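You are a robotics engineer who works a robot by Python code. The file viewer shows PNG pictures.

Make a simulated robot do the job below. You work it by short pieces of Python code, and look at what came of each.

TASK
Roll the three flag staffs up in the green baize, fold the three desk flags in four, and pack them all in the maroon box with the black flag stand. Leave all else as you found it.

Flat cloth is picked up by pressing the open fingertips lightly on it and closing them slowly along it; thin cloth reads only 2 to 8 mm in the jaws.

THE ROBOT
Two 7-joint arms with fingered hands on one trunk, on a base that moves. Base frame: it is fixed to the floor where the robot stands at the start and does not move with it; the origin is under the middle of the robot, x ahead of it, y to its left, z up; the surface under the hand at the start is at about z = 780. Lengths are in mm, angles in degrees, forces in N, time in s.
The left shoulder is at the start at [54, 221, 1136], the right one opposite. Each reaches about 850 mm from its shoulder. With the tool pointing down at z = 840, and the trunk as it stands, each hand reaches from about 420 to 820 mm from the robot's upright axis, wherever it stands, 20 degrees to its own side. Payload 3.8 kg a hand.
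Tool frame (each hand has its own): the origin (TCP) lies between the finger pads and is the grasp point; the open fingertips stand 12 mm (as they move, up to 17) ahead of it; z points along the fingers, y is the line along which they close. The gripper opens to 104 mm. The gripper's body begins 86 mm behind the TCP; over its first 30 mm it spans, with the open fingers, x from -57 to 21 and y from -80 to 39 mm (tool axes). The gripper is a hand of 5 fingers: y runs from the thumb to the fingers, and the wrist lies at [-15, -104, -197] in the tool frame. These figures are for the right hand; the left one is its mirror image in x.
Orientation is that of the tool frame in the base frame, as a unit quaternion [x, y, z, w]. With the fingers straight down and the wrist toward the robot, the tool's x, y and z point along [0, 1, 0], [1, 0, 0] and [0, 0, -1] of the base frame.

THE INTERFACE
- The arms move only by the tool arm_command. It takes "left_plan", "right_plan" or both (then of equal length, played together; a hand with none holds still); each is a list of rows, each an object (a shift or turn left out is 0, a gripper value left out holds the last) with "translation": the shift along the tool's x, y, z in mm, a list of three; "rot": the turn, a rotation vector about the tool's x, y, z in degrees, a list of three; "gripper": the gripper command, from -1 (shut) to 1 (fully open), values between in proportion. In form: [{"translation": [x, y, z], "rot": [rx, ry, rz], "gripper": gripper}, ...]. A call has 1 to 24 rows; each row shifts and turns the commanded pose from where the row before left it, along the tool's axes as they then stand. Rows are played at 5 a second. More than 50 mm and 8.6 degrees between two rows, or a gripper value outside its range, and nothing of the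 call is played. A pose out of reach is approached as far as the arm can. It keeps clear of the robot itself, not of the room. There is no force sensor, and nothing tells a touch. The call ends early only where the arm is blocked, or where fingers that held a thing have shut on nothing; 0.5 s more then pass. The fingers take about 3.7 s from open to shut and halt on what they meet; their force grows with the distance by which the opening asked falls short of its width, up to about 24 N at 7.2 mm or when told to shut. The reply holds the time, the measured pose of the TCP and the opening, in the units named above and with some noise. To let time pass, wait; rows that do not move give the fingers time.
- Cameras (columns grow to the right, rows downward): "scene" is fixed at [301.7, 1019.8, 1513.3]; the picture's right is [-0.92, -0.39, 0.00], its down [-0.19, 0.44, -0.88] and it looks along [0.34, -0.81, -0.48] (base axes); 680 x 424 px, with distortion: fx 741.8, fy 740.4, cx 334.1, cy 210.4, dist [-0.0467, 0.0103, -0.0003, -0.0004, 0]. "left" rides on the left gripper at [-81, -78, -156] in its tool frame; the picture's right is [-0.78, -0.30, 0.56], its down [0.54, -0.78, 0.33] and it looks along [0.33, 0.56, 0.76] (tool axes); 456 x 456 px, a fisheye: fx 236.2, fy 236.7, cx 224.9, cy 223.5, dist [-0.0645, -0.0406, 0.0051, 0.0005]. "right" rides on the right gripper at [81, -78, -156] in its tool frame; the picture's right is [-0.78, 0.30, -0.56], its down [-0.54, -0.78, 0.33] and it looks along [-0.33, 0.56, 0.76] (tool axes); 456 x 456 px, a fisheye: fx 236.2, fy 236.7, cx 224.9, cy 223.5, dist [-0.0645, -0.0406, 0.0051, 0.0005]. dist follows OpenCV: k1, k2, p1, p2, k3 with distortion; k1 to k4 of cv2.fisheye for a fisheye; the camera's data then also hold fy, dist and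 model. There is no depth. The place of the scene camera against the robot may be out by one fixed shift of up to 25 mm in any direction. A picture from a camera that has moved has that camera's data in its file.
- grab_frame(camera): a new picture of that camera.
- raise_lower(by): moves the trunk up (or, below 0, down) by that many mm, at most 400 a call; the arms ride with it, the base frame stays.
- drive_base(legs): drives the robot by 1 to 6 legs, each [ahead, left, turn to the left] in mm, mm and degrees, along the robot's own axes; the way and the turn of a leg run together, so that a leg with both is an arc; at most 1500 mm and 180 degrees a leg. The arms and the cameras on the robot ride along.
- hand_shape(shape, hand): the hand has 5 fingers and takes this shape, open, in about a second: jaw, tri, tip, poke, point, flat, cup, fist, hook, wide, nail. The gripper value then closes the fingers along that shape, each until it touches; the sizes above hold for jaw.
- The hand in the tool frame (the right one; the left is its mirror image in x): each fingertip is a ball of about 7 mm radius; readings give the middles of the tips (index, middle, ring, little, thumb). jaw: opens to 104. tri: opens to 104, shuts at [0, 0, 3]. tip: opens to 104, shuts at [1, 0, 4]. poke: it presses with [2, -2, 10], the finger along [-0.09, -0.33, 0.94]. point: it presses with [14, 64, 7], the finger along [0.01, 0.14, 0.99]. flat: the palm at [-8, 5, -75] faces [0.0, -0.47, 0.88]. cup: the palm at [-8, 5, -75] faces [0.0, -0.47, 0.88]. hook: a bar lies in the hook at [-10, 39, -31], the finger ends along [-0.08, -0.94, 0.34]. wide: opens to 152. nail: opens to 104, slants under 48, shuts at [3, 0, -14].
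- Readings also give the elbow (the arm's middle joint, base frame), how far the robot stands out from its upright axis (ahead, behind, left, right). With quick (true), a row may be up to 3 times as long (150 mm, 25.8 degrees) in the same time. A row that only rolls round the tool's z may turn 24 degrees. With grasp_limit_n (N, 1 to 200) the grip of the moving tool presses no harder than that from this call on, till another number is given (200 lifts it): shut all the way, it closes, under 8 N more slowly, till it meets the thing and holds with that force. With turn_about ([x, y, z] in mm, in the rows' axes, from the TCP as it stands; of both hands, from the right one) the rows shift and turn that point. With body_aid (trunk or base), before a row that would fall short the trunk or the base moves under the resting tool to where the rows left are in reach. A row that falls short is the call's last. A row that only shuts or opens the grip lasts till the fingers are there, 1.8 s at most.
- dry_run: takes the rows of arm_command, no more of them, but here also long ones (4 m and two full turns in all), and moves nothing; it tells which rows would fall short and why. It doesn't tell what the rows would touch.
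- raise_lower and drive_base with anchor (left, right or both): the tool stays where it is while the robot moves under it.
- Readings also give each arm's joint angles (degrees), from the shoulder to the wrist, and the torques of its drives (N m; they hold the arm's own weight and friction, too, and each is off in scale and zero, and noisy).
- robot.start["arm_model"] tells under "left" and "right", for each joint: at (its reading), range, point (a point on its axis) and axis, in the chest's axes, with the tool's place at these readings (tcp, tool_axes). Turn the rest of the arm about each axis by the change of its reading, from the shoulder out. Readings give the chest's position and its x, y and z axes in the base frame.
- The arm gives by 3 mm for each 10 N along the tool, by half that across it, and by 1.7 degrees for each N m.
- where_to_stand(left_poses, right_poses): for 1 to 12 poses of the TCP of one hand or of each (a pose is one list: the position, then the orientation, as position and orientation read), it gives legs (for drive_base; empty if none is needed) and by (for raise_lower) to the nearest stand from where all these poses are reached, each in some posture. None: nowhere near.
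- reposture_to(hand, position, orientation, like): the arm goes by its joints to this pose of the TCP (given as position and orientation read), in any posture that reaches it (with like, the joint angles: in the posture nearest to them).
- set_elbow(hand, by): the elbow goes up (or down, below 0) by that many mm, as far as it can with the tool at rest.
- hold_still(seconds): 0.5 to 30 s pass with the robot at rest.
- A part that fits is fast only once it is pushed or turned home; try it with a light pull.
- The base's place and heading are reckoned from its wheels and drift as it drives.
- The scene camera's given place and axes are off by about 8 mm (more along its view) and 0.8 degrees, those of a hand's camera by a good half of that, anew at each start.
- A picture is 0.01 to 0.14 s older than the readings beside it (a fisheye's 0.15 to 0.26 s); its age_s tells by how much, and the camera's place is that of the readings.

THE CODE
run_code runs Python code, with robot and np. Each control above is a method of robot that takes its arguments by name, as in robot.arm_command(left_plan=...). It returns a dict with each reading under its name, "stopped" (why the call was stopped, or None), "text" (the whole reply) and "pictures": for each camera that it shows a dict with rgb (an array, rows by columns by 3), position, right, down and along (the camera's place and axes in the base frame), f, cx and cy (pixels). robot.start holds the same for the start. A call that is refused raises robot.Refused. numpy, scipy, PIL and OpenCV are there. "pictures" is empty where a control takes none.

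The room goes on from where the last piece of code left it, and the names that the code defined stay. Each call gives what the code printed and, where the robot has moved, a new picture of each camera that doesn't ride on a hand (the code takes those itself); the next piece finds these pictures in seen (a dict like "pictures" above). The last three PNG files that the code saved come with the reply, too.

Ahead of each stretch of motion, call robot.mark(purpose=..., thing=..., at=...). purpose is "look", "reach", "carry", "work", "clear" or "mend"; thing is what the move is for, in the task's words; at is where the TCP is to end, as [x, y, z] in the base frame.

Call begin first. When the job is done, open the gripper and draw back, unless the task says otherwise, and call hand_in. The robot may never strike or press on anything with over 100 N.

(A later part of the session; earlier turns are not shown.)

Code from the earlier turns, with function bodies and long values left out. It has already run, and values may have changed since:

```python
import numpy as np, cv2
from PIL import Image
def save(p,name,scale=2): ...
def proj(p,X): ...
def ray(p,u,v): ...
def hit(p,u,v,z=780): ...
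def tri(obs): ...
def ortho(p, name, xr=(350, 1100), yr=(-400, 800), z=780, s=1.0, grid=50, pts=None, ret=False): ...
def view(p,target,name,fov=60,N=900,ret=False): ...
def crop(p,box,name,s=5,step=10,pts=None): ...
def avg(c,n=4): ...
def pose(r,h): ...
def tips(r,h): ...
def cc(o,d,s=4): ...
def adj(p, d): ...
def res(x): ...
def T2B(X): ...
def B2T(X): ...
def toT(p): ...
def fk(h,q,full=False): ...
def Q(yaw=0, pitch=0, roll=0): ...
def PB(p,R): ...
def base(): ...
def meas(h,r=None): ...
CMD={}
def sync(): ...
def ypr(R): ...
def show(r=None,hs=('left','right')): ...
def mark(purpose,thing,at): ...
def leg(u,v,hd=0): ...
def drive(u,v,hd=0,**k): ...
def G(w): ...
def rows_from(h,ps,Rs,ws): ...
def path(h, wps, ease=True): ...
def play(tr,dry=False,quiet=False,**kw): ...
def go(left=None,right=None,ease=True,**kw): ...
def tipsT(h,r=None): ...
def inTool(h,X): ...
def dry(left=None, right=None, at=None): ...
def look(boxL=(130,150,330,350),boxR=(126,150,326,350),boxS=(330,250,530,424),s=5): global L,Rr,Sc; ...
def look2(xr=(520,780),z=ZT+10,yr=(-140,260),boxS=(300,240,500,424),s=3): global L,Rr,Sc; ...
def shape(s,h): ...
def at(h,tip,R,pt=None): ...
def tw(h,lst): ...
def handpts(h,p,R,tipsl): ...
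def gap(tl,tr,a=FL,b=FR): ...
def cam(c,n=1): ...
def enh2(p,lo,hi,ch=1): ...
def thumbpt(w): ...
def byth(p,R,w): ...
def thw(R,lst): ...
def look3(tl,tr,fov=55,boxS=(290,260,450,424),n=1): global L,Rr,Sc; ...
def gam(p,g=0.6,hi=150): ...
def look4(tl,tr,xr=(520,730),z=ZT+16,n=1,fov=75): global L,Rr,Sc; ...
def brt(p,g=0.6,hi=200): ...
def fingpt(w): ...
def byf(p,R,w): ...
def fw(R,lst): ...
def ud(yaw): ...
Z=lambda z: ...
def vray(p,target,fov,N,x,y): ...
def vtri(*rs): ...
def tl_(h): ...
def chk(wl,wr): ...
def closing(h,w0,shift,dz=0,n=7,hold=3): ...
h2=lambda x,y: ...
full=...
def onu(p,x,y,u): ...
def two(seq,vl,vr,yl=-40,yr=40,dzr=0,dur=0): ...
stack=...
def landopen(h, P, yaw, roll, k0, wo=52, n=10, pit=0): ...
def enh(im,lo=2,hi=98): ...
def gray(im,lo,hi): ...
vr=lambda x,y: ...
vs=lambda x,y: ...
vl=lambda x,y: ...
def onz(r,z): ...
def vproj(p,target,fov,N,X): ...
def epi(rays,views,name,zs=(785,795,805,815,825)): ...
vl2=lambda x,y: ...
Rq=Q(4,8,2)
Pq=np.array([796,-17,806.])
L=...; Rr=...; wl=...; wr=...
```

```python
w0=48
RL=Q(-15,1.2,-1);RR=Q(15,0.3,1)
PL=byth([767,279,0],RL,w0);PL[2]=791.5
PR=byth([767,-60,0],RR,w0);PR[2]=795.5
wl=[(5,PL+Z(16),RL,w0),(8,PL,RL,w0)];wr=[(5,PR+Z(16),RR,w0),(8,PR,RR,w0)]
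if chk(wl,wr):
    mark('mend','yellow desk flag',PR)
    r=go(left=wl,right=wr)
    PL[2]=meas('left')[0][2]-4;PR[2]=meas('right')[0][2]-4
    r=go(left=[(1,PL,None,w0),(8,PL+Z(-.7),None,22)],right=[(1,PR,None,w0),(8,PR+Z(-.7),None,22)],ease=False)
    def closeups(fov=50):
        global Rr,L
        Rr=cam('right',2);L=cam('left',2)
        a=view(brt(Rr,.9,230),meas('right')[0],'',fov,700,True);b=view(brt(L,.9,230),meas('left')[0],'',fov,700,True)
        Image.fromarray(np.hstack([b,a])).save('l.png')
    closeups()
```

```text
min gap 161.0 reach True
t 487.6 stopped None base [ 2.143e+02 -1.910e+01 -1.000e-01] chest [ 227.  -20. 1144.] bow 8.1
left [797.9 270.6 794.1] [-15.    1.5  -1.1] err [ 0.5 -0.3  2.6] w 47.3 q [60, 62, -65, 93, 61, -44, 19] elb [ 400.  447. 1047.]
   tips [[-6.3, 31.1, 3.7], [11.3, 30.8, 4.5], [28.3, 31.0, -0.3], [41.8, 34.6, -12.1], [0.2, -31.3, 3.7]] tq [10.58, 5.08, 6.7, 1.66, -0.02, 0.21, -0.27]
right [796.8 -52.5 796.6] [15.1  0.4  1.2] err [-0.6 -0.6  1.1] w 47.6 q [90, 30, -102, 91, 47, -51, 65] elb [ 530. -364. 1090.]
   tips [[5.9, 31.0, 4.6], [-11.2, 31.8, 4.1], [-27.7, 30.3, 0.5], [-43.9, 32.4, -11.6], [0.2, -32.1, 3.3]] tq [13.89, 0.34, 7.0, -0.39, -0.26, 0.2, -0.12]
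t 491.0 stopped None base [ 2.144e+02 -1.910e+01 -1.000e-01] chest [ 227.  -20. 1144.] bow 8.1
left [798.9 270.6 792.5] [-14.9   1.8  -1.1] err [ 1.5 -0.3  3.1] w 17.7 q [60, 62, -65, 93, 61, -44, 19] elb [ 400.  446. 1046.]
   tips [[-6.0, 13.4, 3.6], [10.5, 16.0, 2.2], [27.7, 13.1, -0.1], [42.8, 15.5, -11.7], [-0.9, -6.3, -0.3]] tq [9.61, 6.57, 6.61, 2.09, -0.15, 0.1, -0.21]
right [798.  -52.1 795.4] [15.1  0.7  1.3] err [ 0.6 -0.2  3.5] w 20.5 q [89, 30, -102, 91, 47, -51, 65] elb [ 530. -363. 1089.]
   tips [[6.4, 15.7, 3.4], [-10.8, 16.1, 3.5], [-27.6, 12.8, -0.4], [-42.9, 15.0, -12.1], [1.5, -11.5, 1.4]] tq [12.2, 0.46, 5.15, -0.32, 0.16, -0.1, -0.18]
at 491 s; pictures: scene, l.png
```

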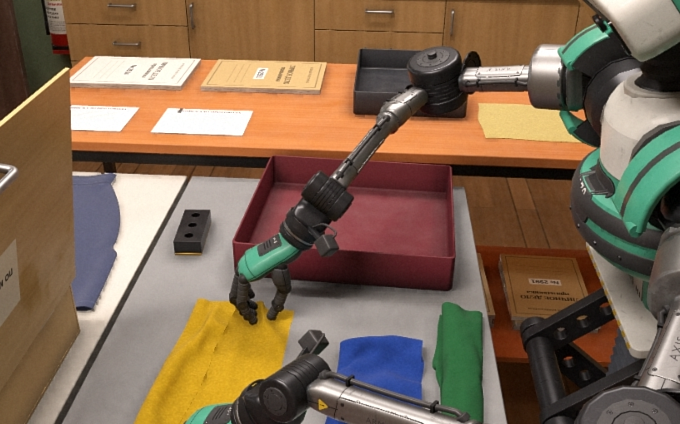

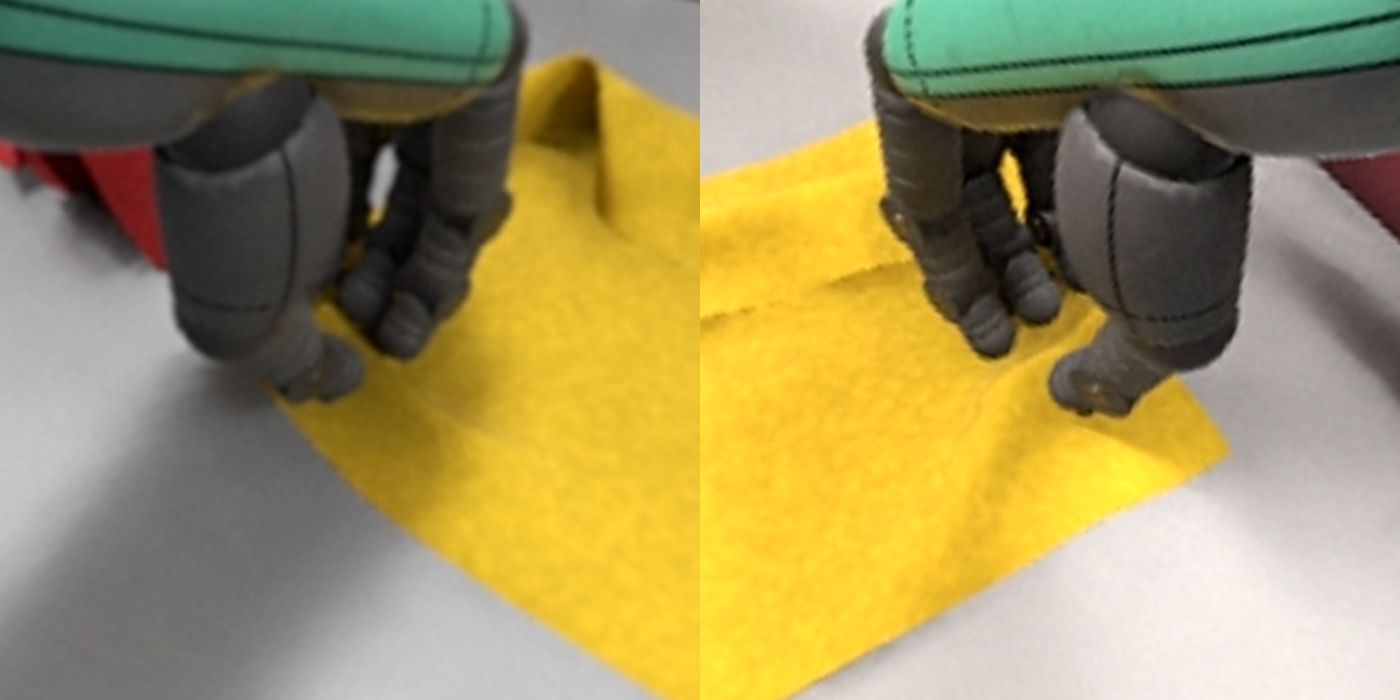

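```python
pl=CMD['left'][0];pr=CMD['right'][0]
wl=[(1,pl,Q(-15,0.5,-1),20),(6,pl+Z(-.5),None,0),(8,pl+Z(1),None,0)]
wr=[(1,pr,Q(15,3.5,1),21),(6,pr+Z(-.5),None,0),(8,pr+Z(1),None,0)]
r=go(left=wl,right=wr,ease=False,grasp_limit_n=16)
closeups()
```

```text
t 494.1 stopped None base [ 2.144e+02 -1.910e+01 -1.000e-01] chest [ 227.  -20. 1144.] bow 8.1
left [798.6 270.7 792.9] [-15.    0.9  -0.9] err [ 1.3 -0.2  2.5] w 7.5 q [60, 61, -65, 92, 61, -45, 19] elb [ 403.  445. 1046.]
   tips [[-6.8, 9.6, 2.5], [10.7, 8.1, 2.3], [27.7, 6.9, -0.1], [43.1, 9.3, -12.1], [-0.6, -3.2, 0.2]] tq [10.94, 5.36, 7.14, 1.72, -0.24, 0.24, -0.25]
right [796.7 -51.8 795.1] [15.1  3.7  1.2] err [-0.7  0.   2.2] w 6.4 q [88, 32, -102, 93, 41, -50, 69] elb [ 526. -369. 1084.]
   tips [[6.0, 10.6, 3.4], [-10.9, 7.9, 2.7], [-27.7, 6.3, 1.3], [-42.8, 7.9, -11.9], [1.2, -2.2, -0.4]] tq [12.78, 0.4, 6.0, -0.46, -0.18, 0.08, -0.16]
at 494 s; pictures: scene, l.png
```

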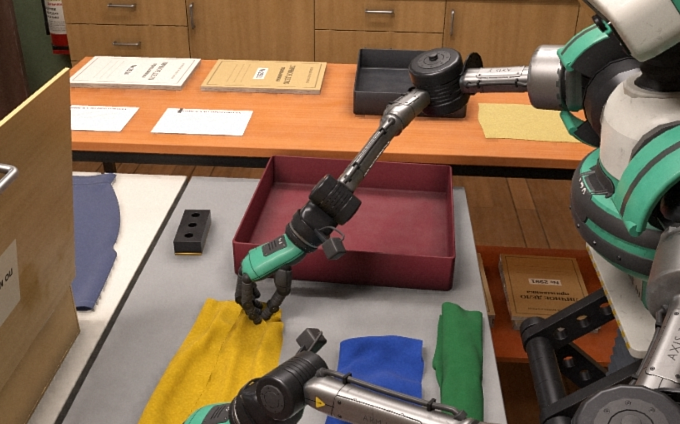

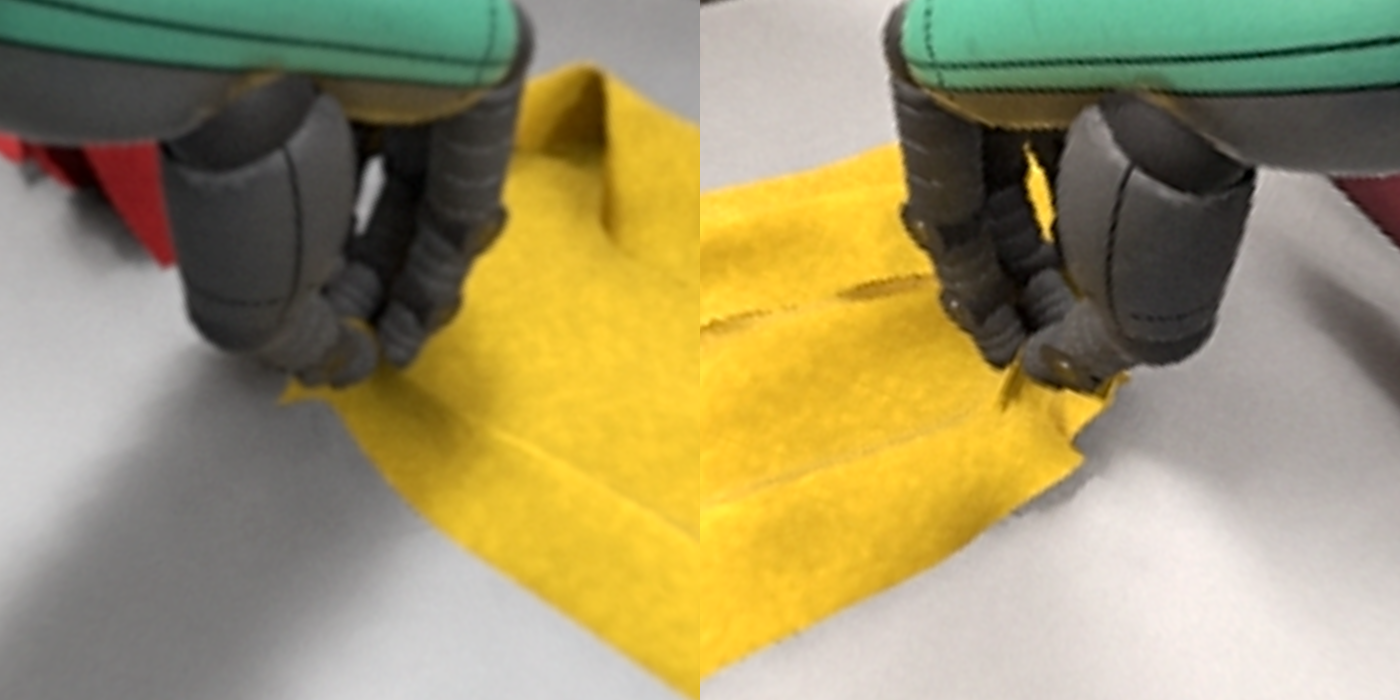

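```python
wl=[(4,[796,267,812],Q(-15,2,-1),0),(10,[785,260,880],Q(-18,6,-2),0)]
wr=[(4,[795,-49,815],Q(15,4,1),0),(10,[785,-50,882],Q(18,6,2),0)]
mark('work','yellow desk flag',[785,-50,882])
r=go(left=wl,right=wr)
Rr=cam('right',2);L=cam('left',2)
full(Rr,'r.png',.9);full(L,'l.png',.9)
```

```text
t 496.8 stopped None base [ 2.144e+02 -1.910e+01 -1.000e-01] chest [ 229.  -20. 1143.] bow 8.2
left [785.9 259.6 880.7] [-17.5   6.1  -2.1] err [ 0.9 -0.4  0.7] w 3.0 q [63, 69, -59, 104, 67, -48, 19] elb [ 379.  466. 1075.]
   tips [[-7.0, 8.5, 4.4], [11.0, 6.6, 3.5], [27.6, 3.2, 0.0], [43.5, 6.5, -11.1], [-1.0, -2.5, 0.9]] tq [11.58, 5.36, 8.73, 1.5, -0.13, 0.66, -0.25]
right [784.5 -50.3 881.5] [17.9  5.5  2. ] err [-0.5 -0.3 -0.5] w 6.2 q [96, 37, -98, 103, 49, -55, 64] elb [ 519. -394. 1121.]
   tips [[6.0, 10.6, 3.4], [-11.7, 6.8, 2.0], [-27.7, 6.3, 1.3], [-42.8, 7.9, -11.9], [1.2, -2.2, -0.4]] tq [14.64, 0.34, 8.6, -0.8, -0.52, 0.45, -0.11]
at 497 s; pictures: scene, r.png, l.png
```

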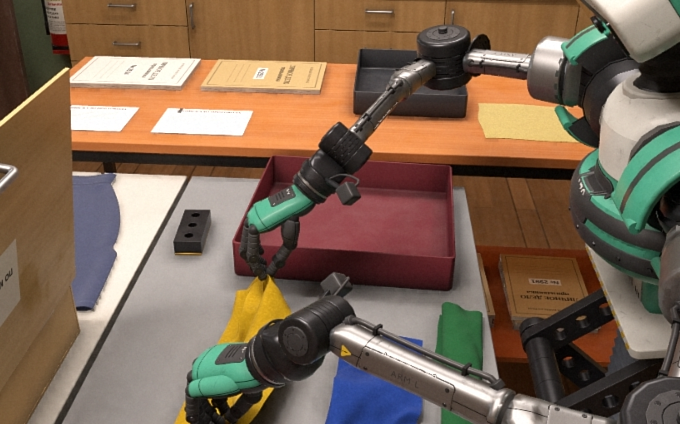

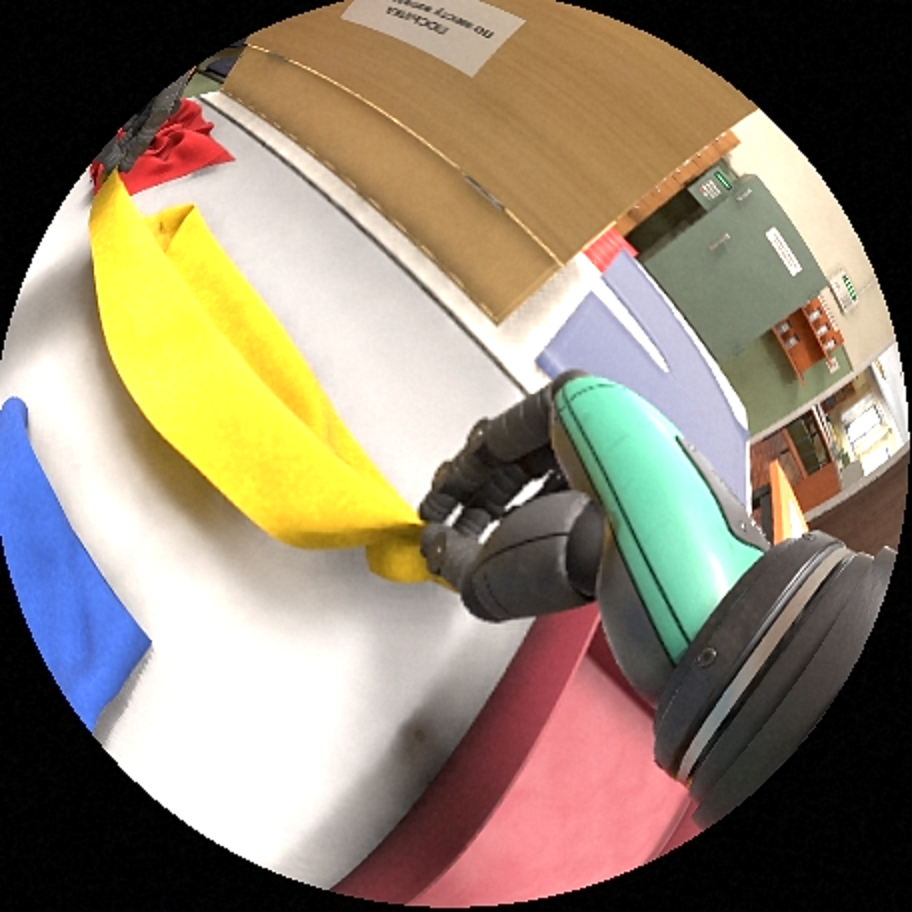

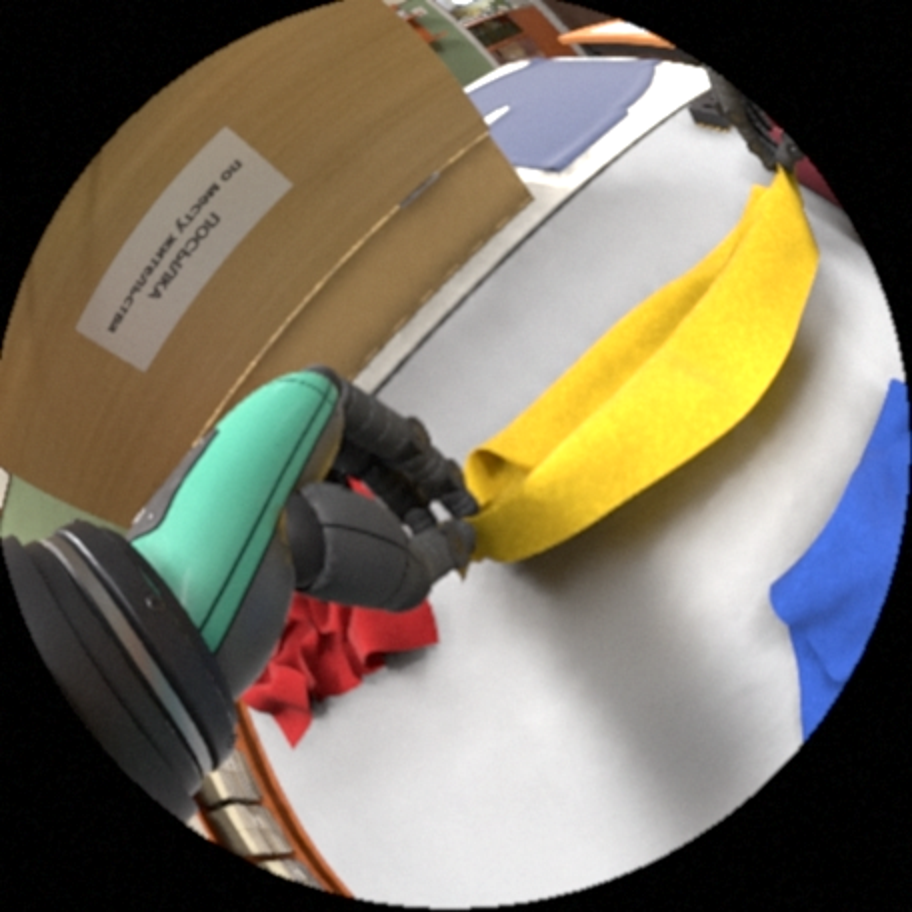

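```python
wl=[(6,[745,252,985],Q(-22,10,-2),0),(12,[696,248,1060],Q(-25,12,-2),0)]
wr=[(6,[745,-57,980],Q(22,10,2),0),(12,[696,-60,1048],Q(25,12,2),0)]
if chk(wl,wr):
    mark('work','yellow desk flag',[696,-60,1048])
    r=go(left=wl,right=wr)
    Rr=cam('right',3);L=cam('left',3);Sc=cam('scene',3)
    full(Rr,'r.png',.9);full(L,'l.png',.9);view(brt(Sc,.8),[700,60,900],'s.png',22,800)
```

```text
min gap 178.0 reach True
t 500.2 stopped None base [ 2.143e+02 -1.910e+01 -1.000e-01] chest [ 229.  -20. 1143.] bow 8.2
left [ 695.8  249.  1060.2] [-24.8  12.1  -2. ] err [-0.2  1.   0.2] w 2.9 q [73, 88, -47, 124, 91, -56, 14] elb [ 303.  492. 1142.]
   tips [[-7.0, 8.5, 4.4], [11.0, 6.6, 3.5], [27.6, 3.2, 0.0], [43.5, 6.5, -11.1], [-1.0, -2.5, 0.9]] tq [7.38, 4.1, 7.77, -0.98, -0.15, 0.75, -0.23]
right [ 695.2  -61.  1047.4] [24.8 11.8  2.2] err [-0.8 -1.  -0.6] w 2.0 q [112, 52, -88, 127, 65, -64, 59] elb [ 468. -451. 1184.]
   tips [[6.5, 11.4, 4.3], [-10.6, 1.9, 1.0], [-27.7, 2.7, -0.5], [-41.8, 5.6, -11.4], [0.2, 0.0, -0.2]] tq [11.71, -0.54, 7.9, -2.97, -0.6, 0.53, -0.14]
at 501 s; pictures: scene, r.png, l.png, s.png
```

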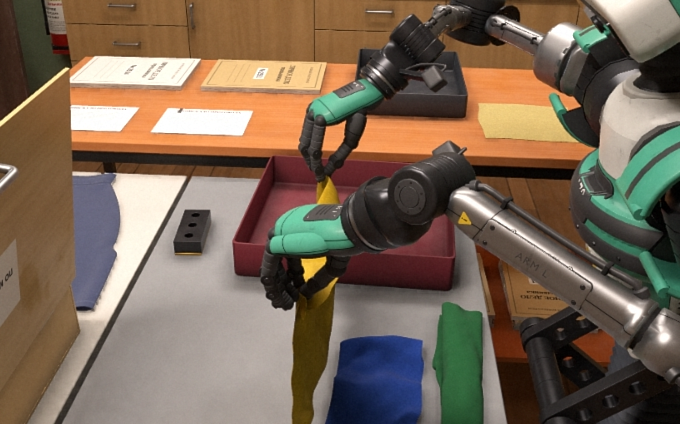

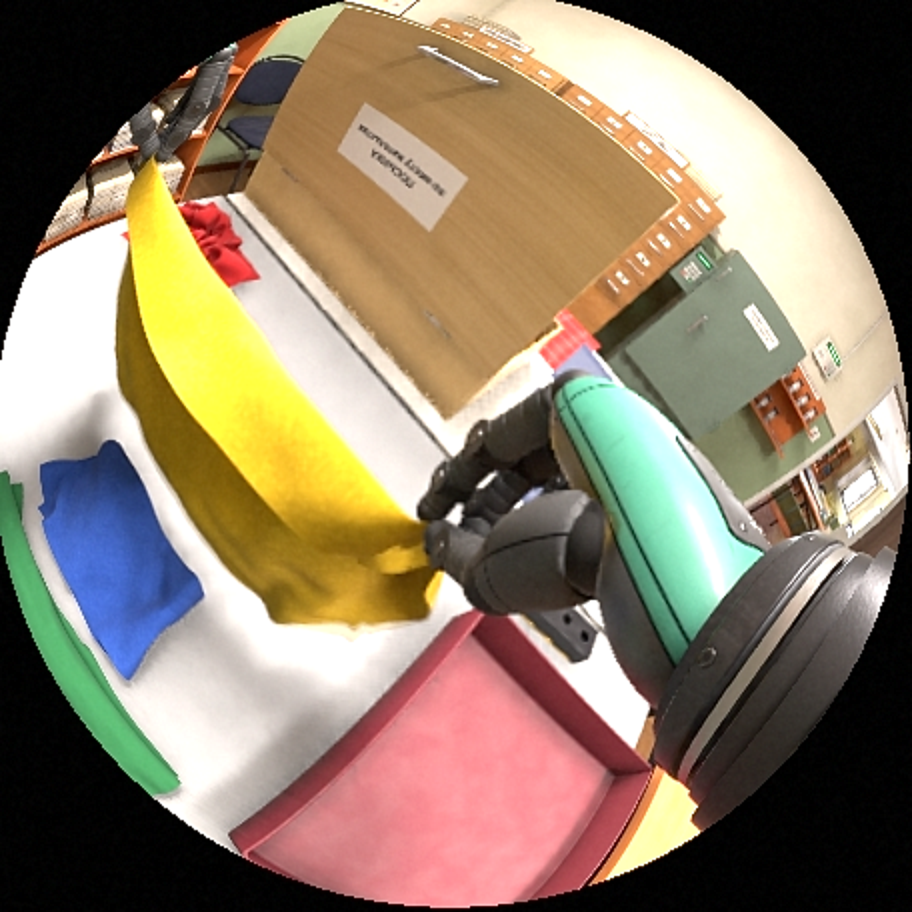

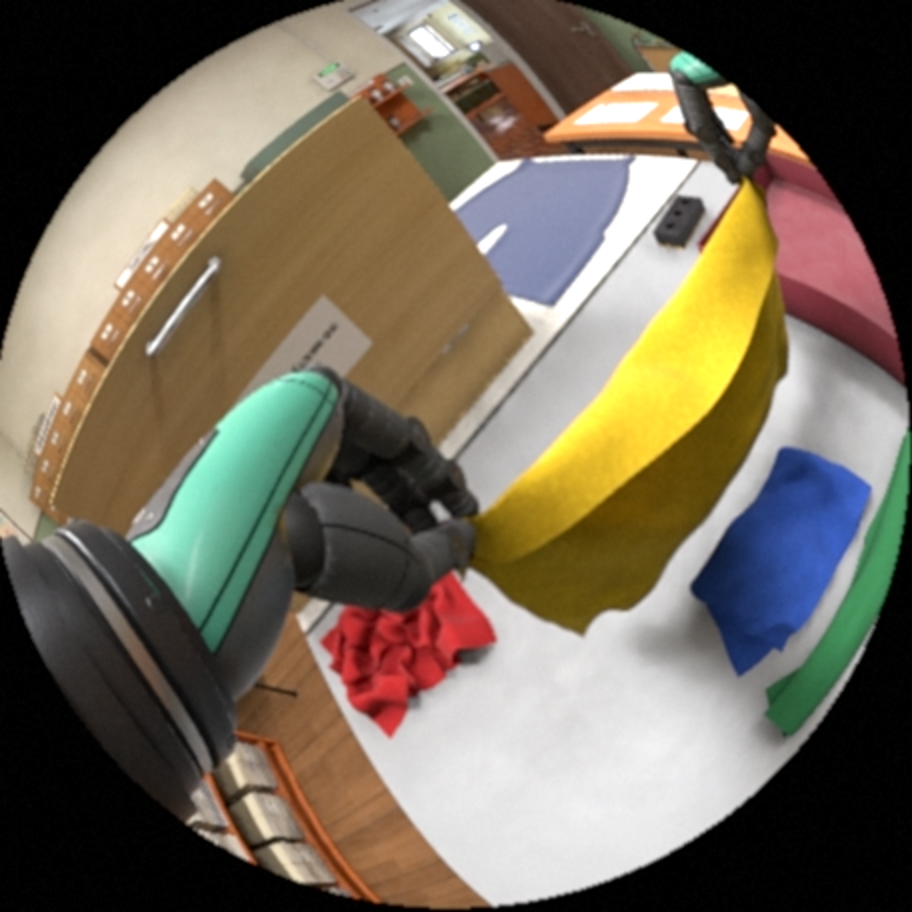

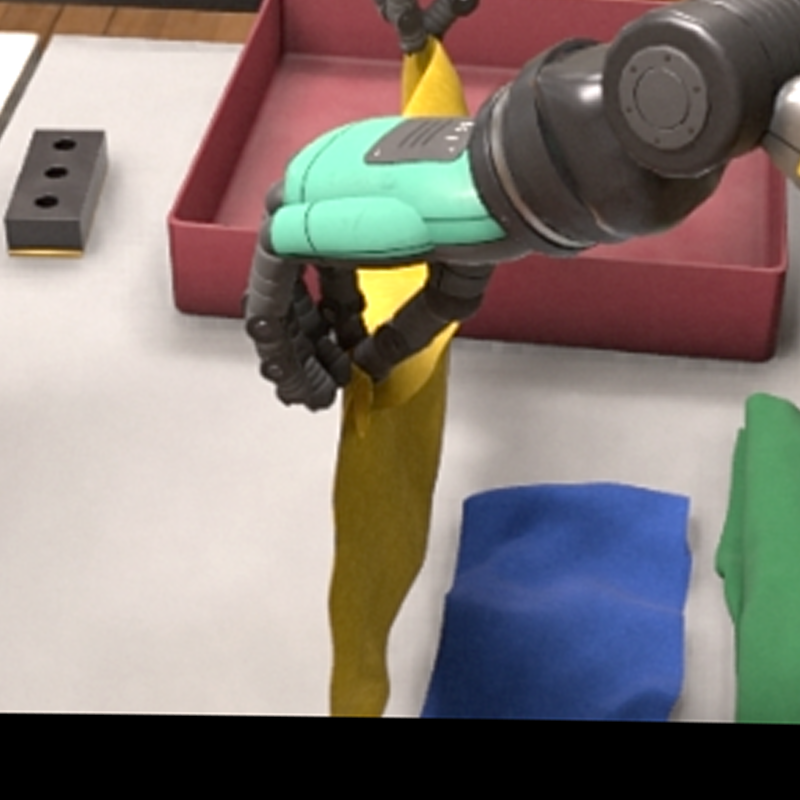

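```python
print(tri([(Rr,*h2(272,622)),(L,*h2(785,375))]),tri([(Rr,*h2(120,385)),(L,*h2(585,633))]))
def pr(p,x,y): return p['position'],ray(p,*h2(x,y))
zs=(800,825,850,875,900)
epi([pr(Rr,272,622),pr(Rr,355,630),pr(Rr,430,618),pr(Rr,180,490)],[(brt(Rr,1,230),[700,-50,880],70,800),(brt(L,1,230),[700,50,880],70,800)],'s.png',zs)
for z in zs: print(z,onz(pr(Rr,272,622),z),onz(pr(L,585,633),z),onz(pr(Rr,180,490),z))
```

```text
(array([692.11909853, -44.16180857, 830.43279602]), [np.float64(1.4), np.float64(1.4)]) (array([737.81886684, 268.58693775, 749.98232795]), [np.float64(11.3), np.float64(11.3)])
800 [701. -45. 800.] [730. 265. 800.] [708.  97. 800.]
825 [692. -44. 825.] [719. 263. 825.] [699.  88. 825.]
850 [684. -44. 850.] [709. 261. 850.] [690.  80. 850.]
875 [676. -43. 875.] [699. 258. 875.] [681.  71. 875.]
900 [667. -43. 900.] [689. 256. 900.] [673.  63. 900.]
at 501 s; pictures: s.png
```

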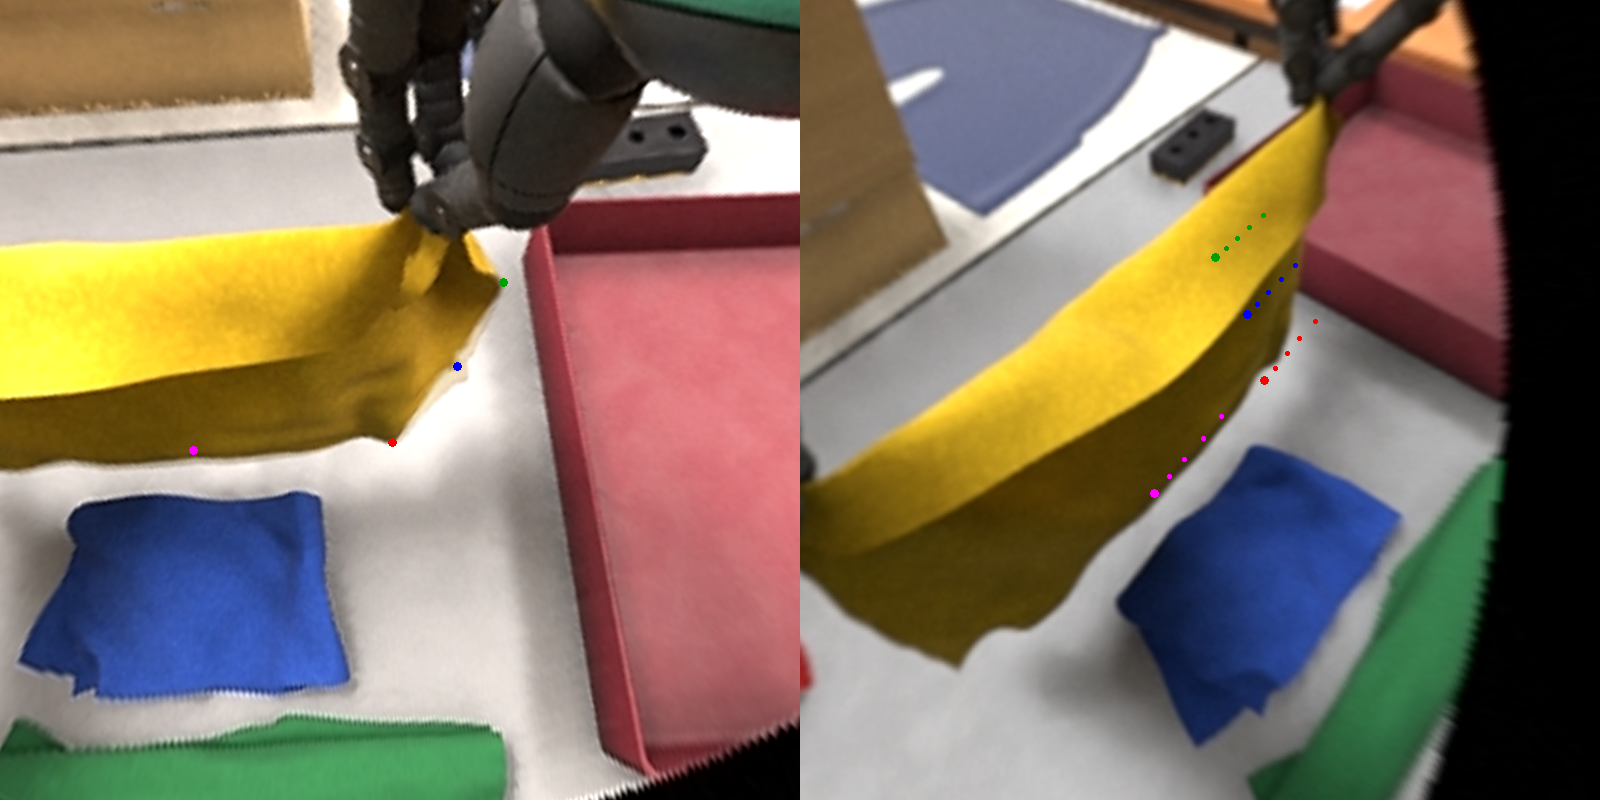

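```python
seq=[(4,712,1006,12),(8,768,996,11),(12,812,950,10),(17,842,892,8)]
wl=[(k,[u,247,z],Q(-25,pt,-2),0) for k,u,z,pt in seq];wr=[(k,[u,-59,z-10],Q(25,pt,2),0) for k,u,z,pt in seq]
if chk(wl,wr):
    mark('work','yellow desk flag',[842,-59,882])
    r=go(left=wl,right=wr)
    Rr=cam('right',3);L=cam('left',3)
    full(Rr,'r.png',.9);full(L,'l.png',.9)
    def maps(ur=(690,950),vr=(-140,340),z=785):
        ortho(brt(L,.9,230),'a.png',ur,vr,z,2,20);ortho(brt(Rr,.9,230),'b.png',ur,vr,z,2,20);stack(['a.png','b.png'],'s.png')
    maps()
```

```text
min gap 208.0 reach True
t 507.1 stopped None base [ 2.143e+02 -1.910e+01 -1.000e-01] chest [ 228.  -20. 1144.] bow 8.2
left [842.6 247.2 891.9] [-24.9   8.2  -2. ] err [ 0.6  0.2 -0.1] w 2.9 q [68, 59, -60, 89, 76, -48, 0] elb [ 424.  437. 1063.]
   tips [[-7.0, 8.5, 4.4], [11.0, 6.6, 3.5], [27.6, 3.2, 0.0], [43.5, 6.5, -11.1], [-1.0, -2.5, 0.9]] tq [13.84, 4.46, 8.46, 2.15, -0.09, 0.85, -0.16]
right [841.9 -59.5 881. ] [25.   8.2  2.2] err [-0.1 -0.5 -1. ] w 2.0 q [96, 35, -98, 90, 58, -42, 46] elb [ 523. -383. 1120.]
   tips [[6.5, 11.4, 4.3], [-10.6, 1.9, 1.0], [-27.7, 2.7, -0.5], [-41.8, 5.6, -11.4], [-0.2, 1.0, -0.2]] tq [15.99, 0.99, 8.88, -0.5, -0.44, 0.7, -0.04]
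at 507 s; pictures: scene, r.png, l.png, s.png
```

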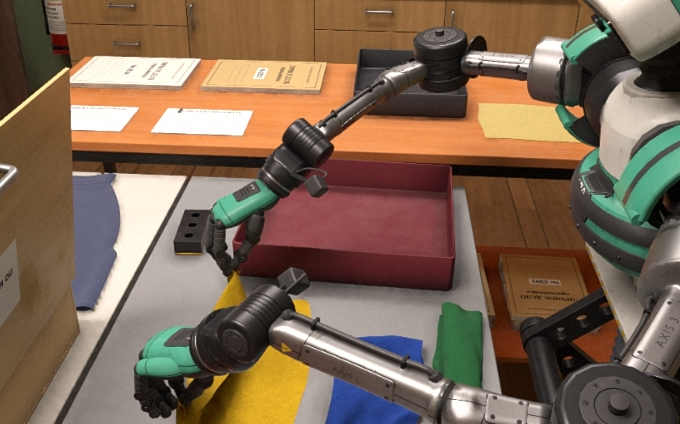

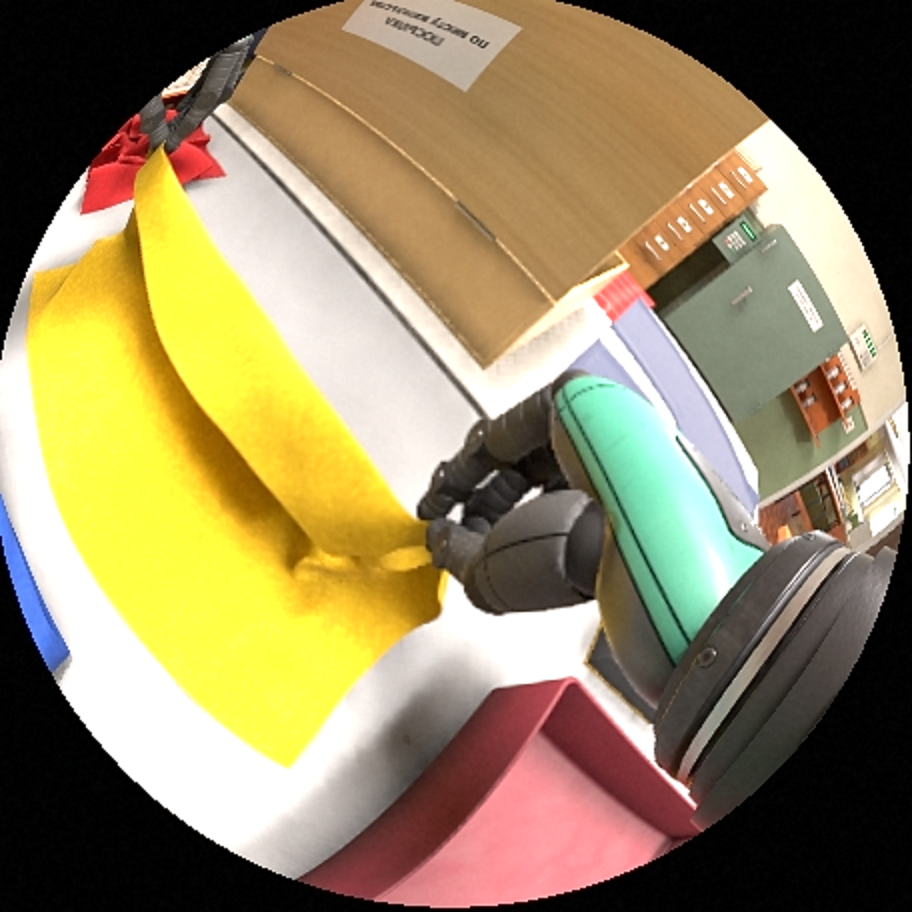

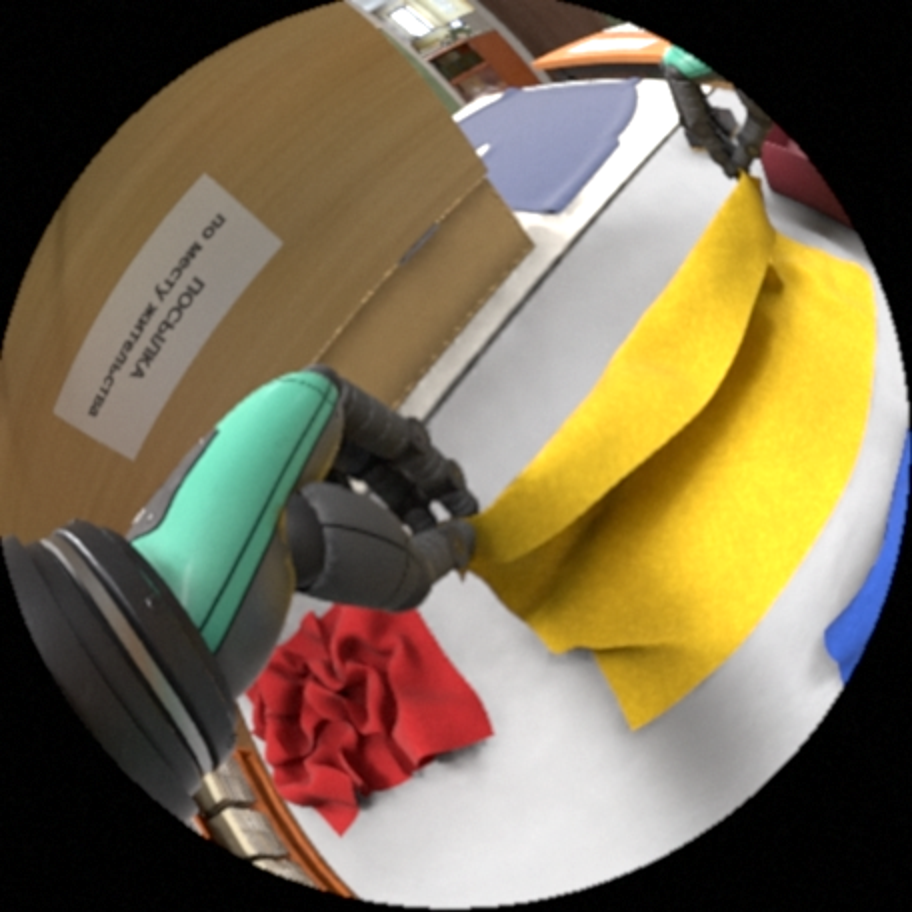

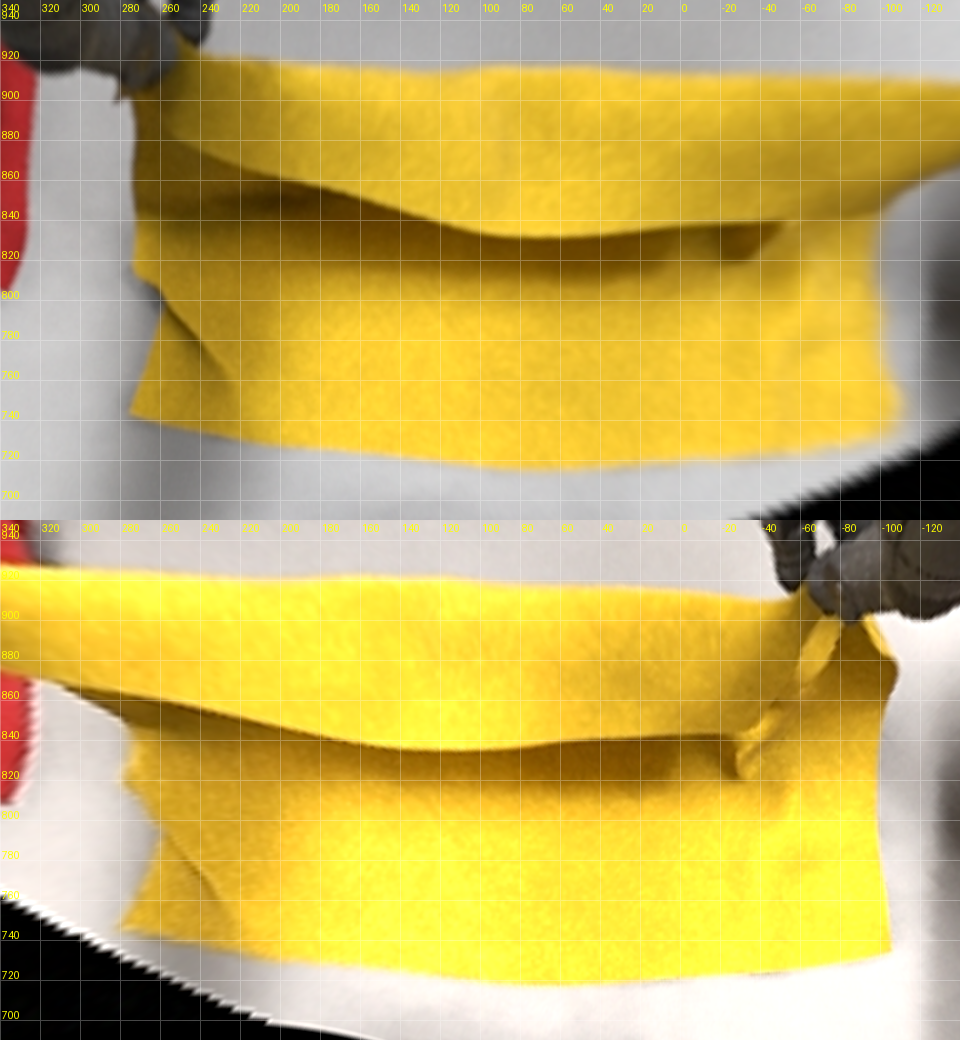

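```python
wl=[(5,[808,245,874],Q(-24,-6,-2),0),(11,[770,242,840],Q(-22,-24,-2),0)]
wr=[(5,[814,-62,868],Q(24,-6,2),0),(11,[782,-65,842],Q(22,-24,2),0)]
if chk(wl,wr):
    mark('work','yellow desk flag',[778,-65,830])
    r=go(left=wl,right=wr)
    Rr=cam('right',3);L=cam('left',3);Sc=cam('scene',3)
    full(Rr,'r.png',.9);full(L,'l.png',.9)
    maps((670,910))
```

```text
min gap 119.0 reach True
t 510.2 stopped None base [ 2.143e+02 -1.910e+01 -1.000e-01] chest [ 228.  -20. 1144.] bow 8.2
left [770.5 242.1 840.7] [-22.  -23.6  -2.1] err [0.5 0.1 0.7] w 3.0 q [74, 50, -67, 82, 74, -78, 8] elb [ 463.  406. 1061.]
   tips [[-6.4, 10.2, 4.5], [11.0, 6.6, 3.5], [27.6, 3.2, 0.0], [43.5, 6.5, -11.1], [-1.0, -2.5, 0.9]] tq [14.66, 2.94, 7.81, 1.69, -0.06, 0.31, -0.25]
right [781.8 -65.5 841.4] [ 22.3 -24.    2. ] err [-0.2 -0.5 -0.6] w 1.6 q [95, 22, -98, 73, 85, -68, 31] elb [ 548. -324. 1118.]
   tips [[5.6, 10.6, 4.9], [-11.0, 2.9, 2.3], [-27.7, 2.7, -0.5], [-42.8, 5.5, -11.9], [-1.0, 0.7, 0.5]] tq [17.01, 0.2, 7.47, -0.95, -0.13, 0.41, -0.08]
at 510 s; pictures: scene, r.png, l.png, s.png
```

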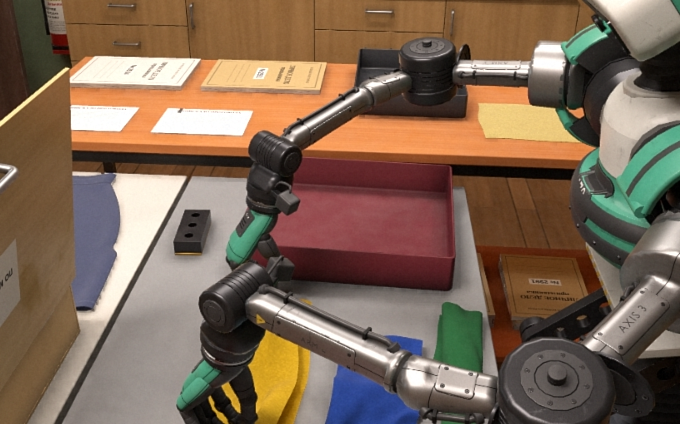

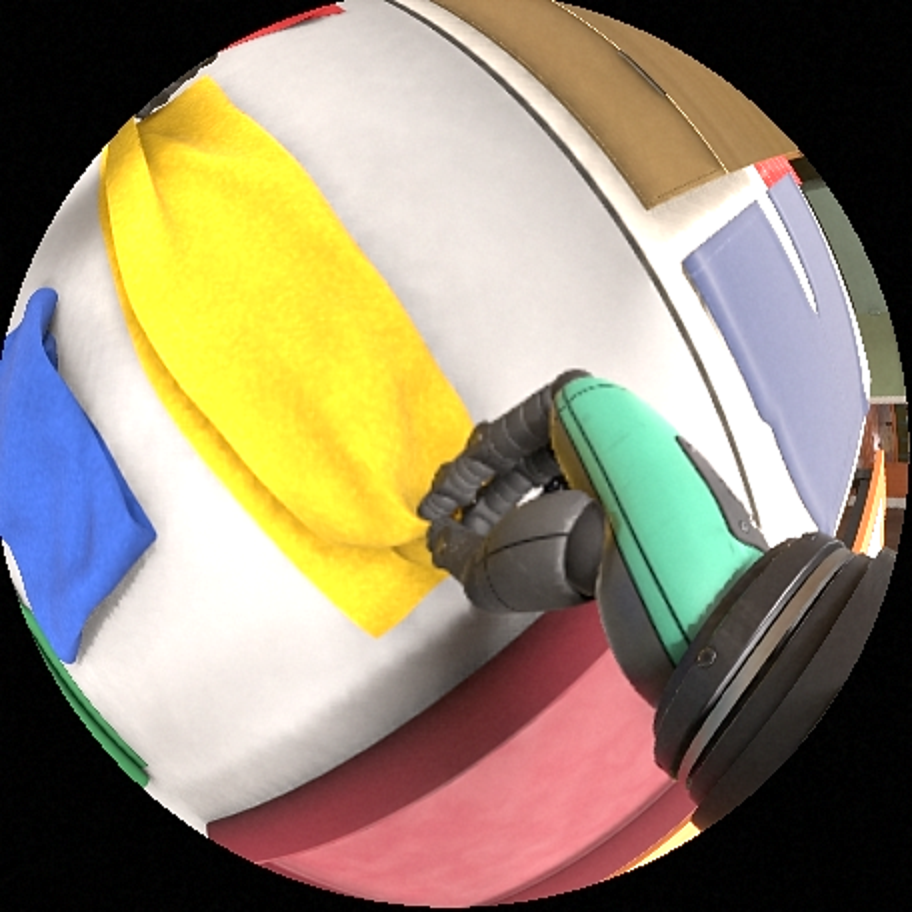

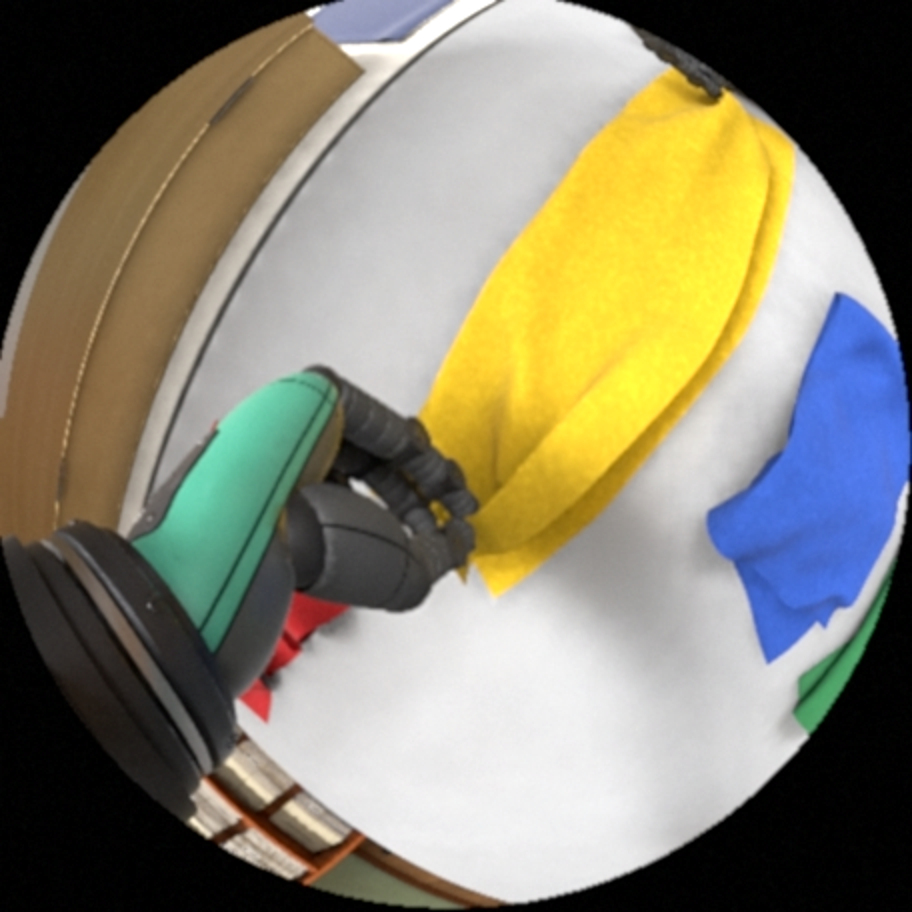

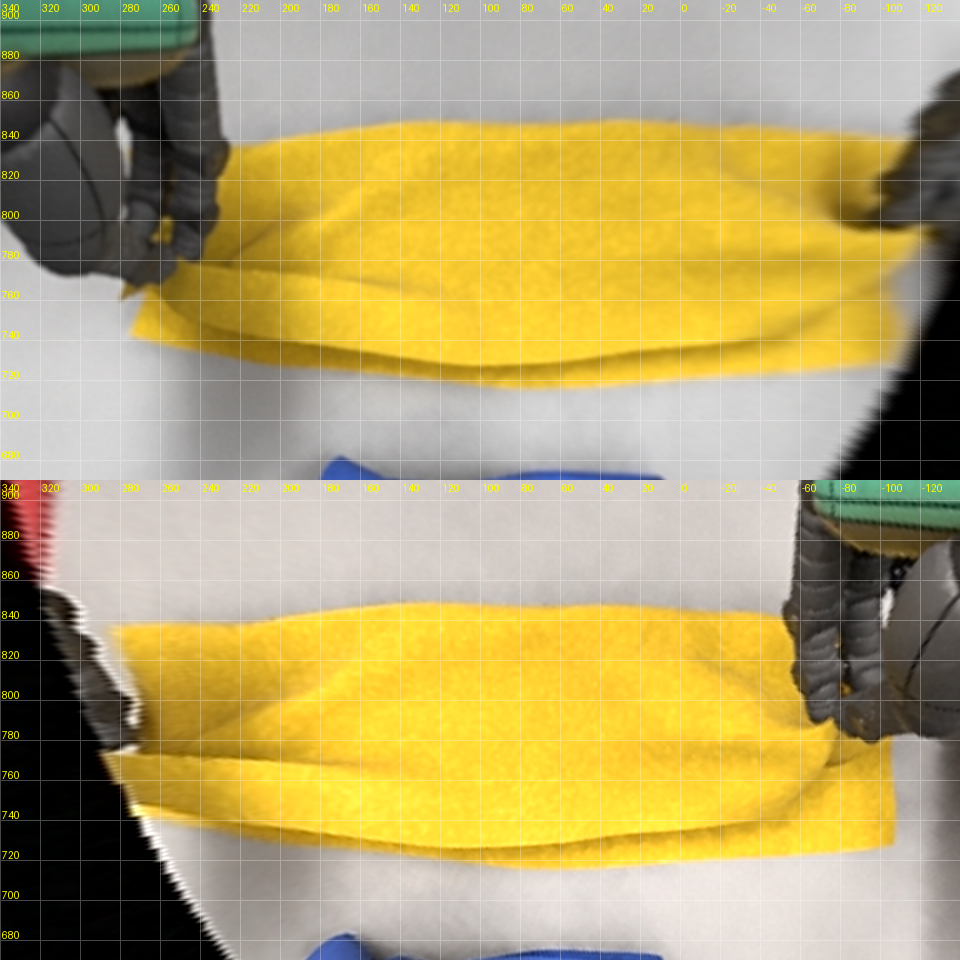

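```python
wl=[(3,[768,242,824],None,0),(8,[766,244,825],None,28),(13,[764,252,852],Q(-24,-14,-2),46)]
wr=[(3,[774,-68,832],None,0),(8,[770,-70,833],None,28),(13,[768,-76,858],Q(26,-14,2),46)]
if chk(wl,wr):
    r=go(left=wl,right=wr)
    Rr=cam('right',4);L=cam('left',4);Sc=cam('scene',3)
    a=view(brt(Rr,.95,230),[760,-65,790],'',45,700,True);b=view(brt(L,.95,230),[760,240,790],'',45,700,True)
    Image.fromarray(np.hstack([b,a])).save('l.png')
    maps((670,910))
```

```text
min gap 120.0 reach True
t 514.2 stopped None base [ 2.143e+02 -1.910e+01 -1.000e-01] chest [ 228.  -20. 1144.] bow 8.2
left [765.  251.6 852.5] [-23.8 -13.7  -1.9] err [ 1.  -0.4  0.5] w 46.3 q [71, 59, -65, 93, 75, -68, 8] elb [ 427.  437. 1068.]
   tips [[-6.2, 29.5, 4.4], [11.5, 29.4, 4.1], [27.9, 30.7, 0.0], [43.8, 32.4, -11.8], [0.1, -31.0, 2.9]] tq [12.79, 3.39, 8.26, 1.72, 0.02, 0.35, -0.27]
right [768.  -76.3 857.5] [ 25.9 -14.    2.2] err [ 0.  -0.3 -0.5] w 45.5 q [98, 33, -99, 90, 77, -60, 36] elb [ 528. -375. 1129.]
   tips [[5.3, 30.1, 3.9], [-11.3, 29.6, 4.0], [-28.0, 30.9, -0.4], [-43.2, 31.7, -11.8], [-0.6, -30.5, 2.8]] tq [15.29, -0.03, 8.51, -1.17, -0.06, 0.4, -0.14]
at 514 s; pictures: scene, l.png, s.png
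```

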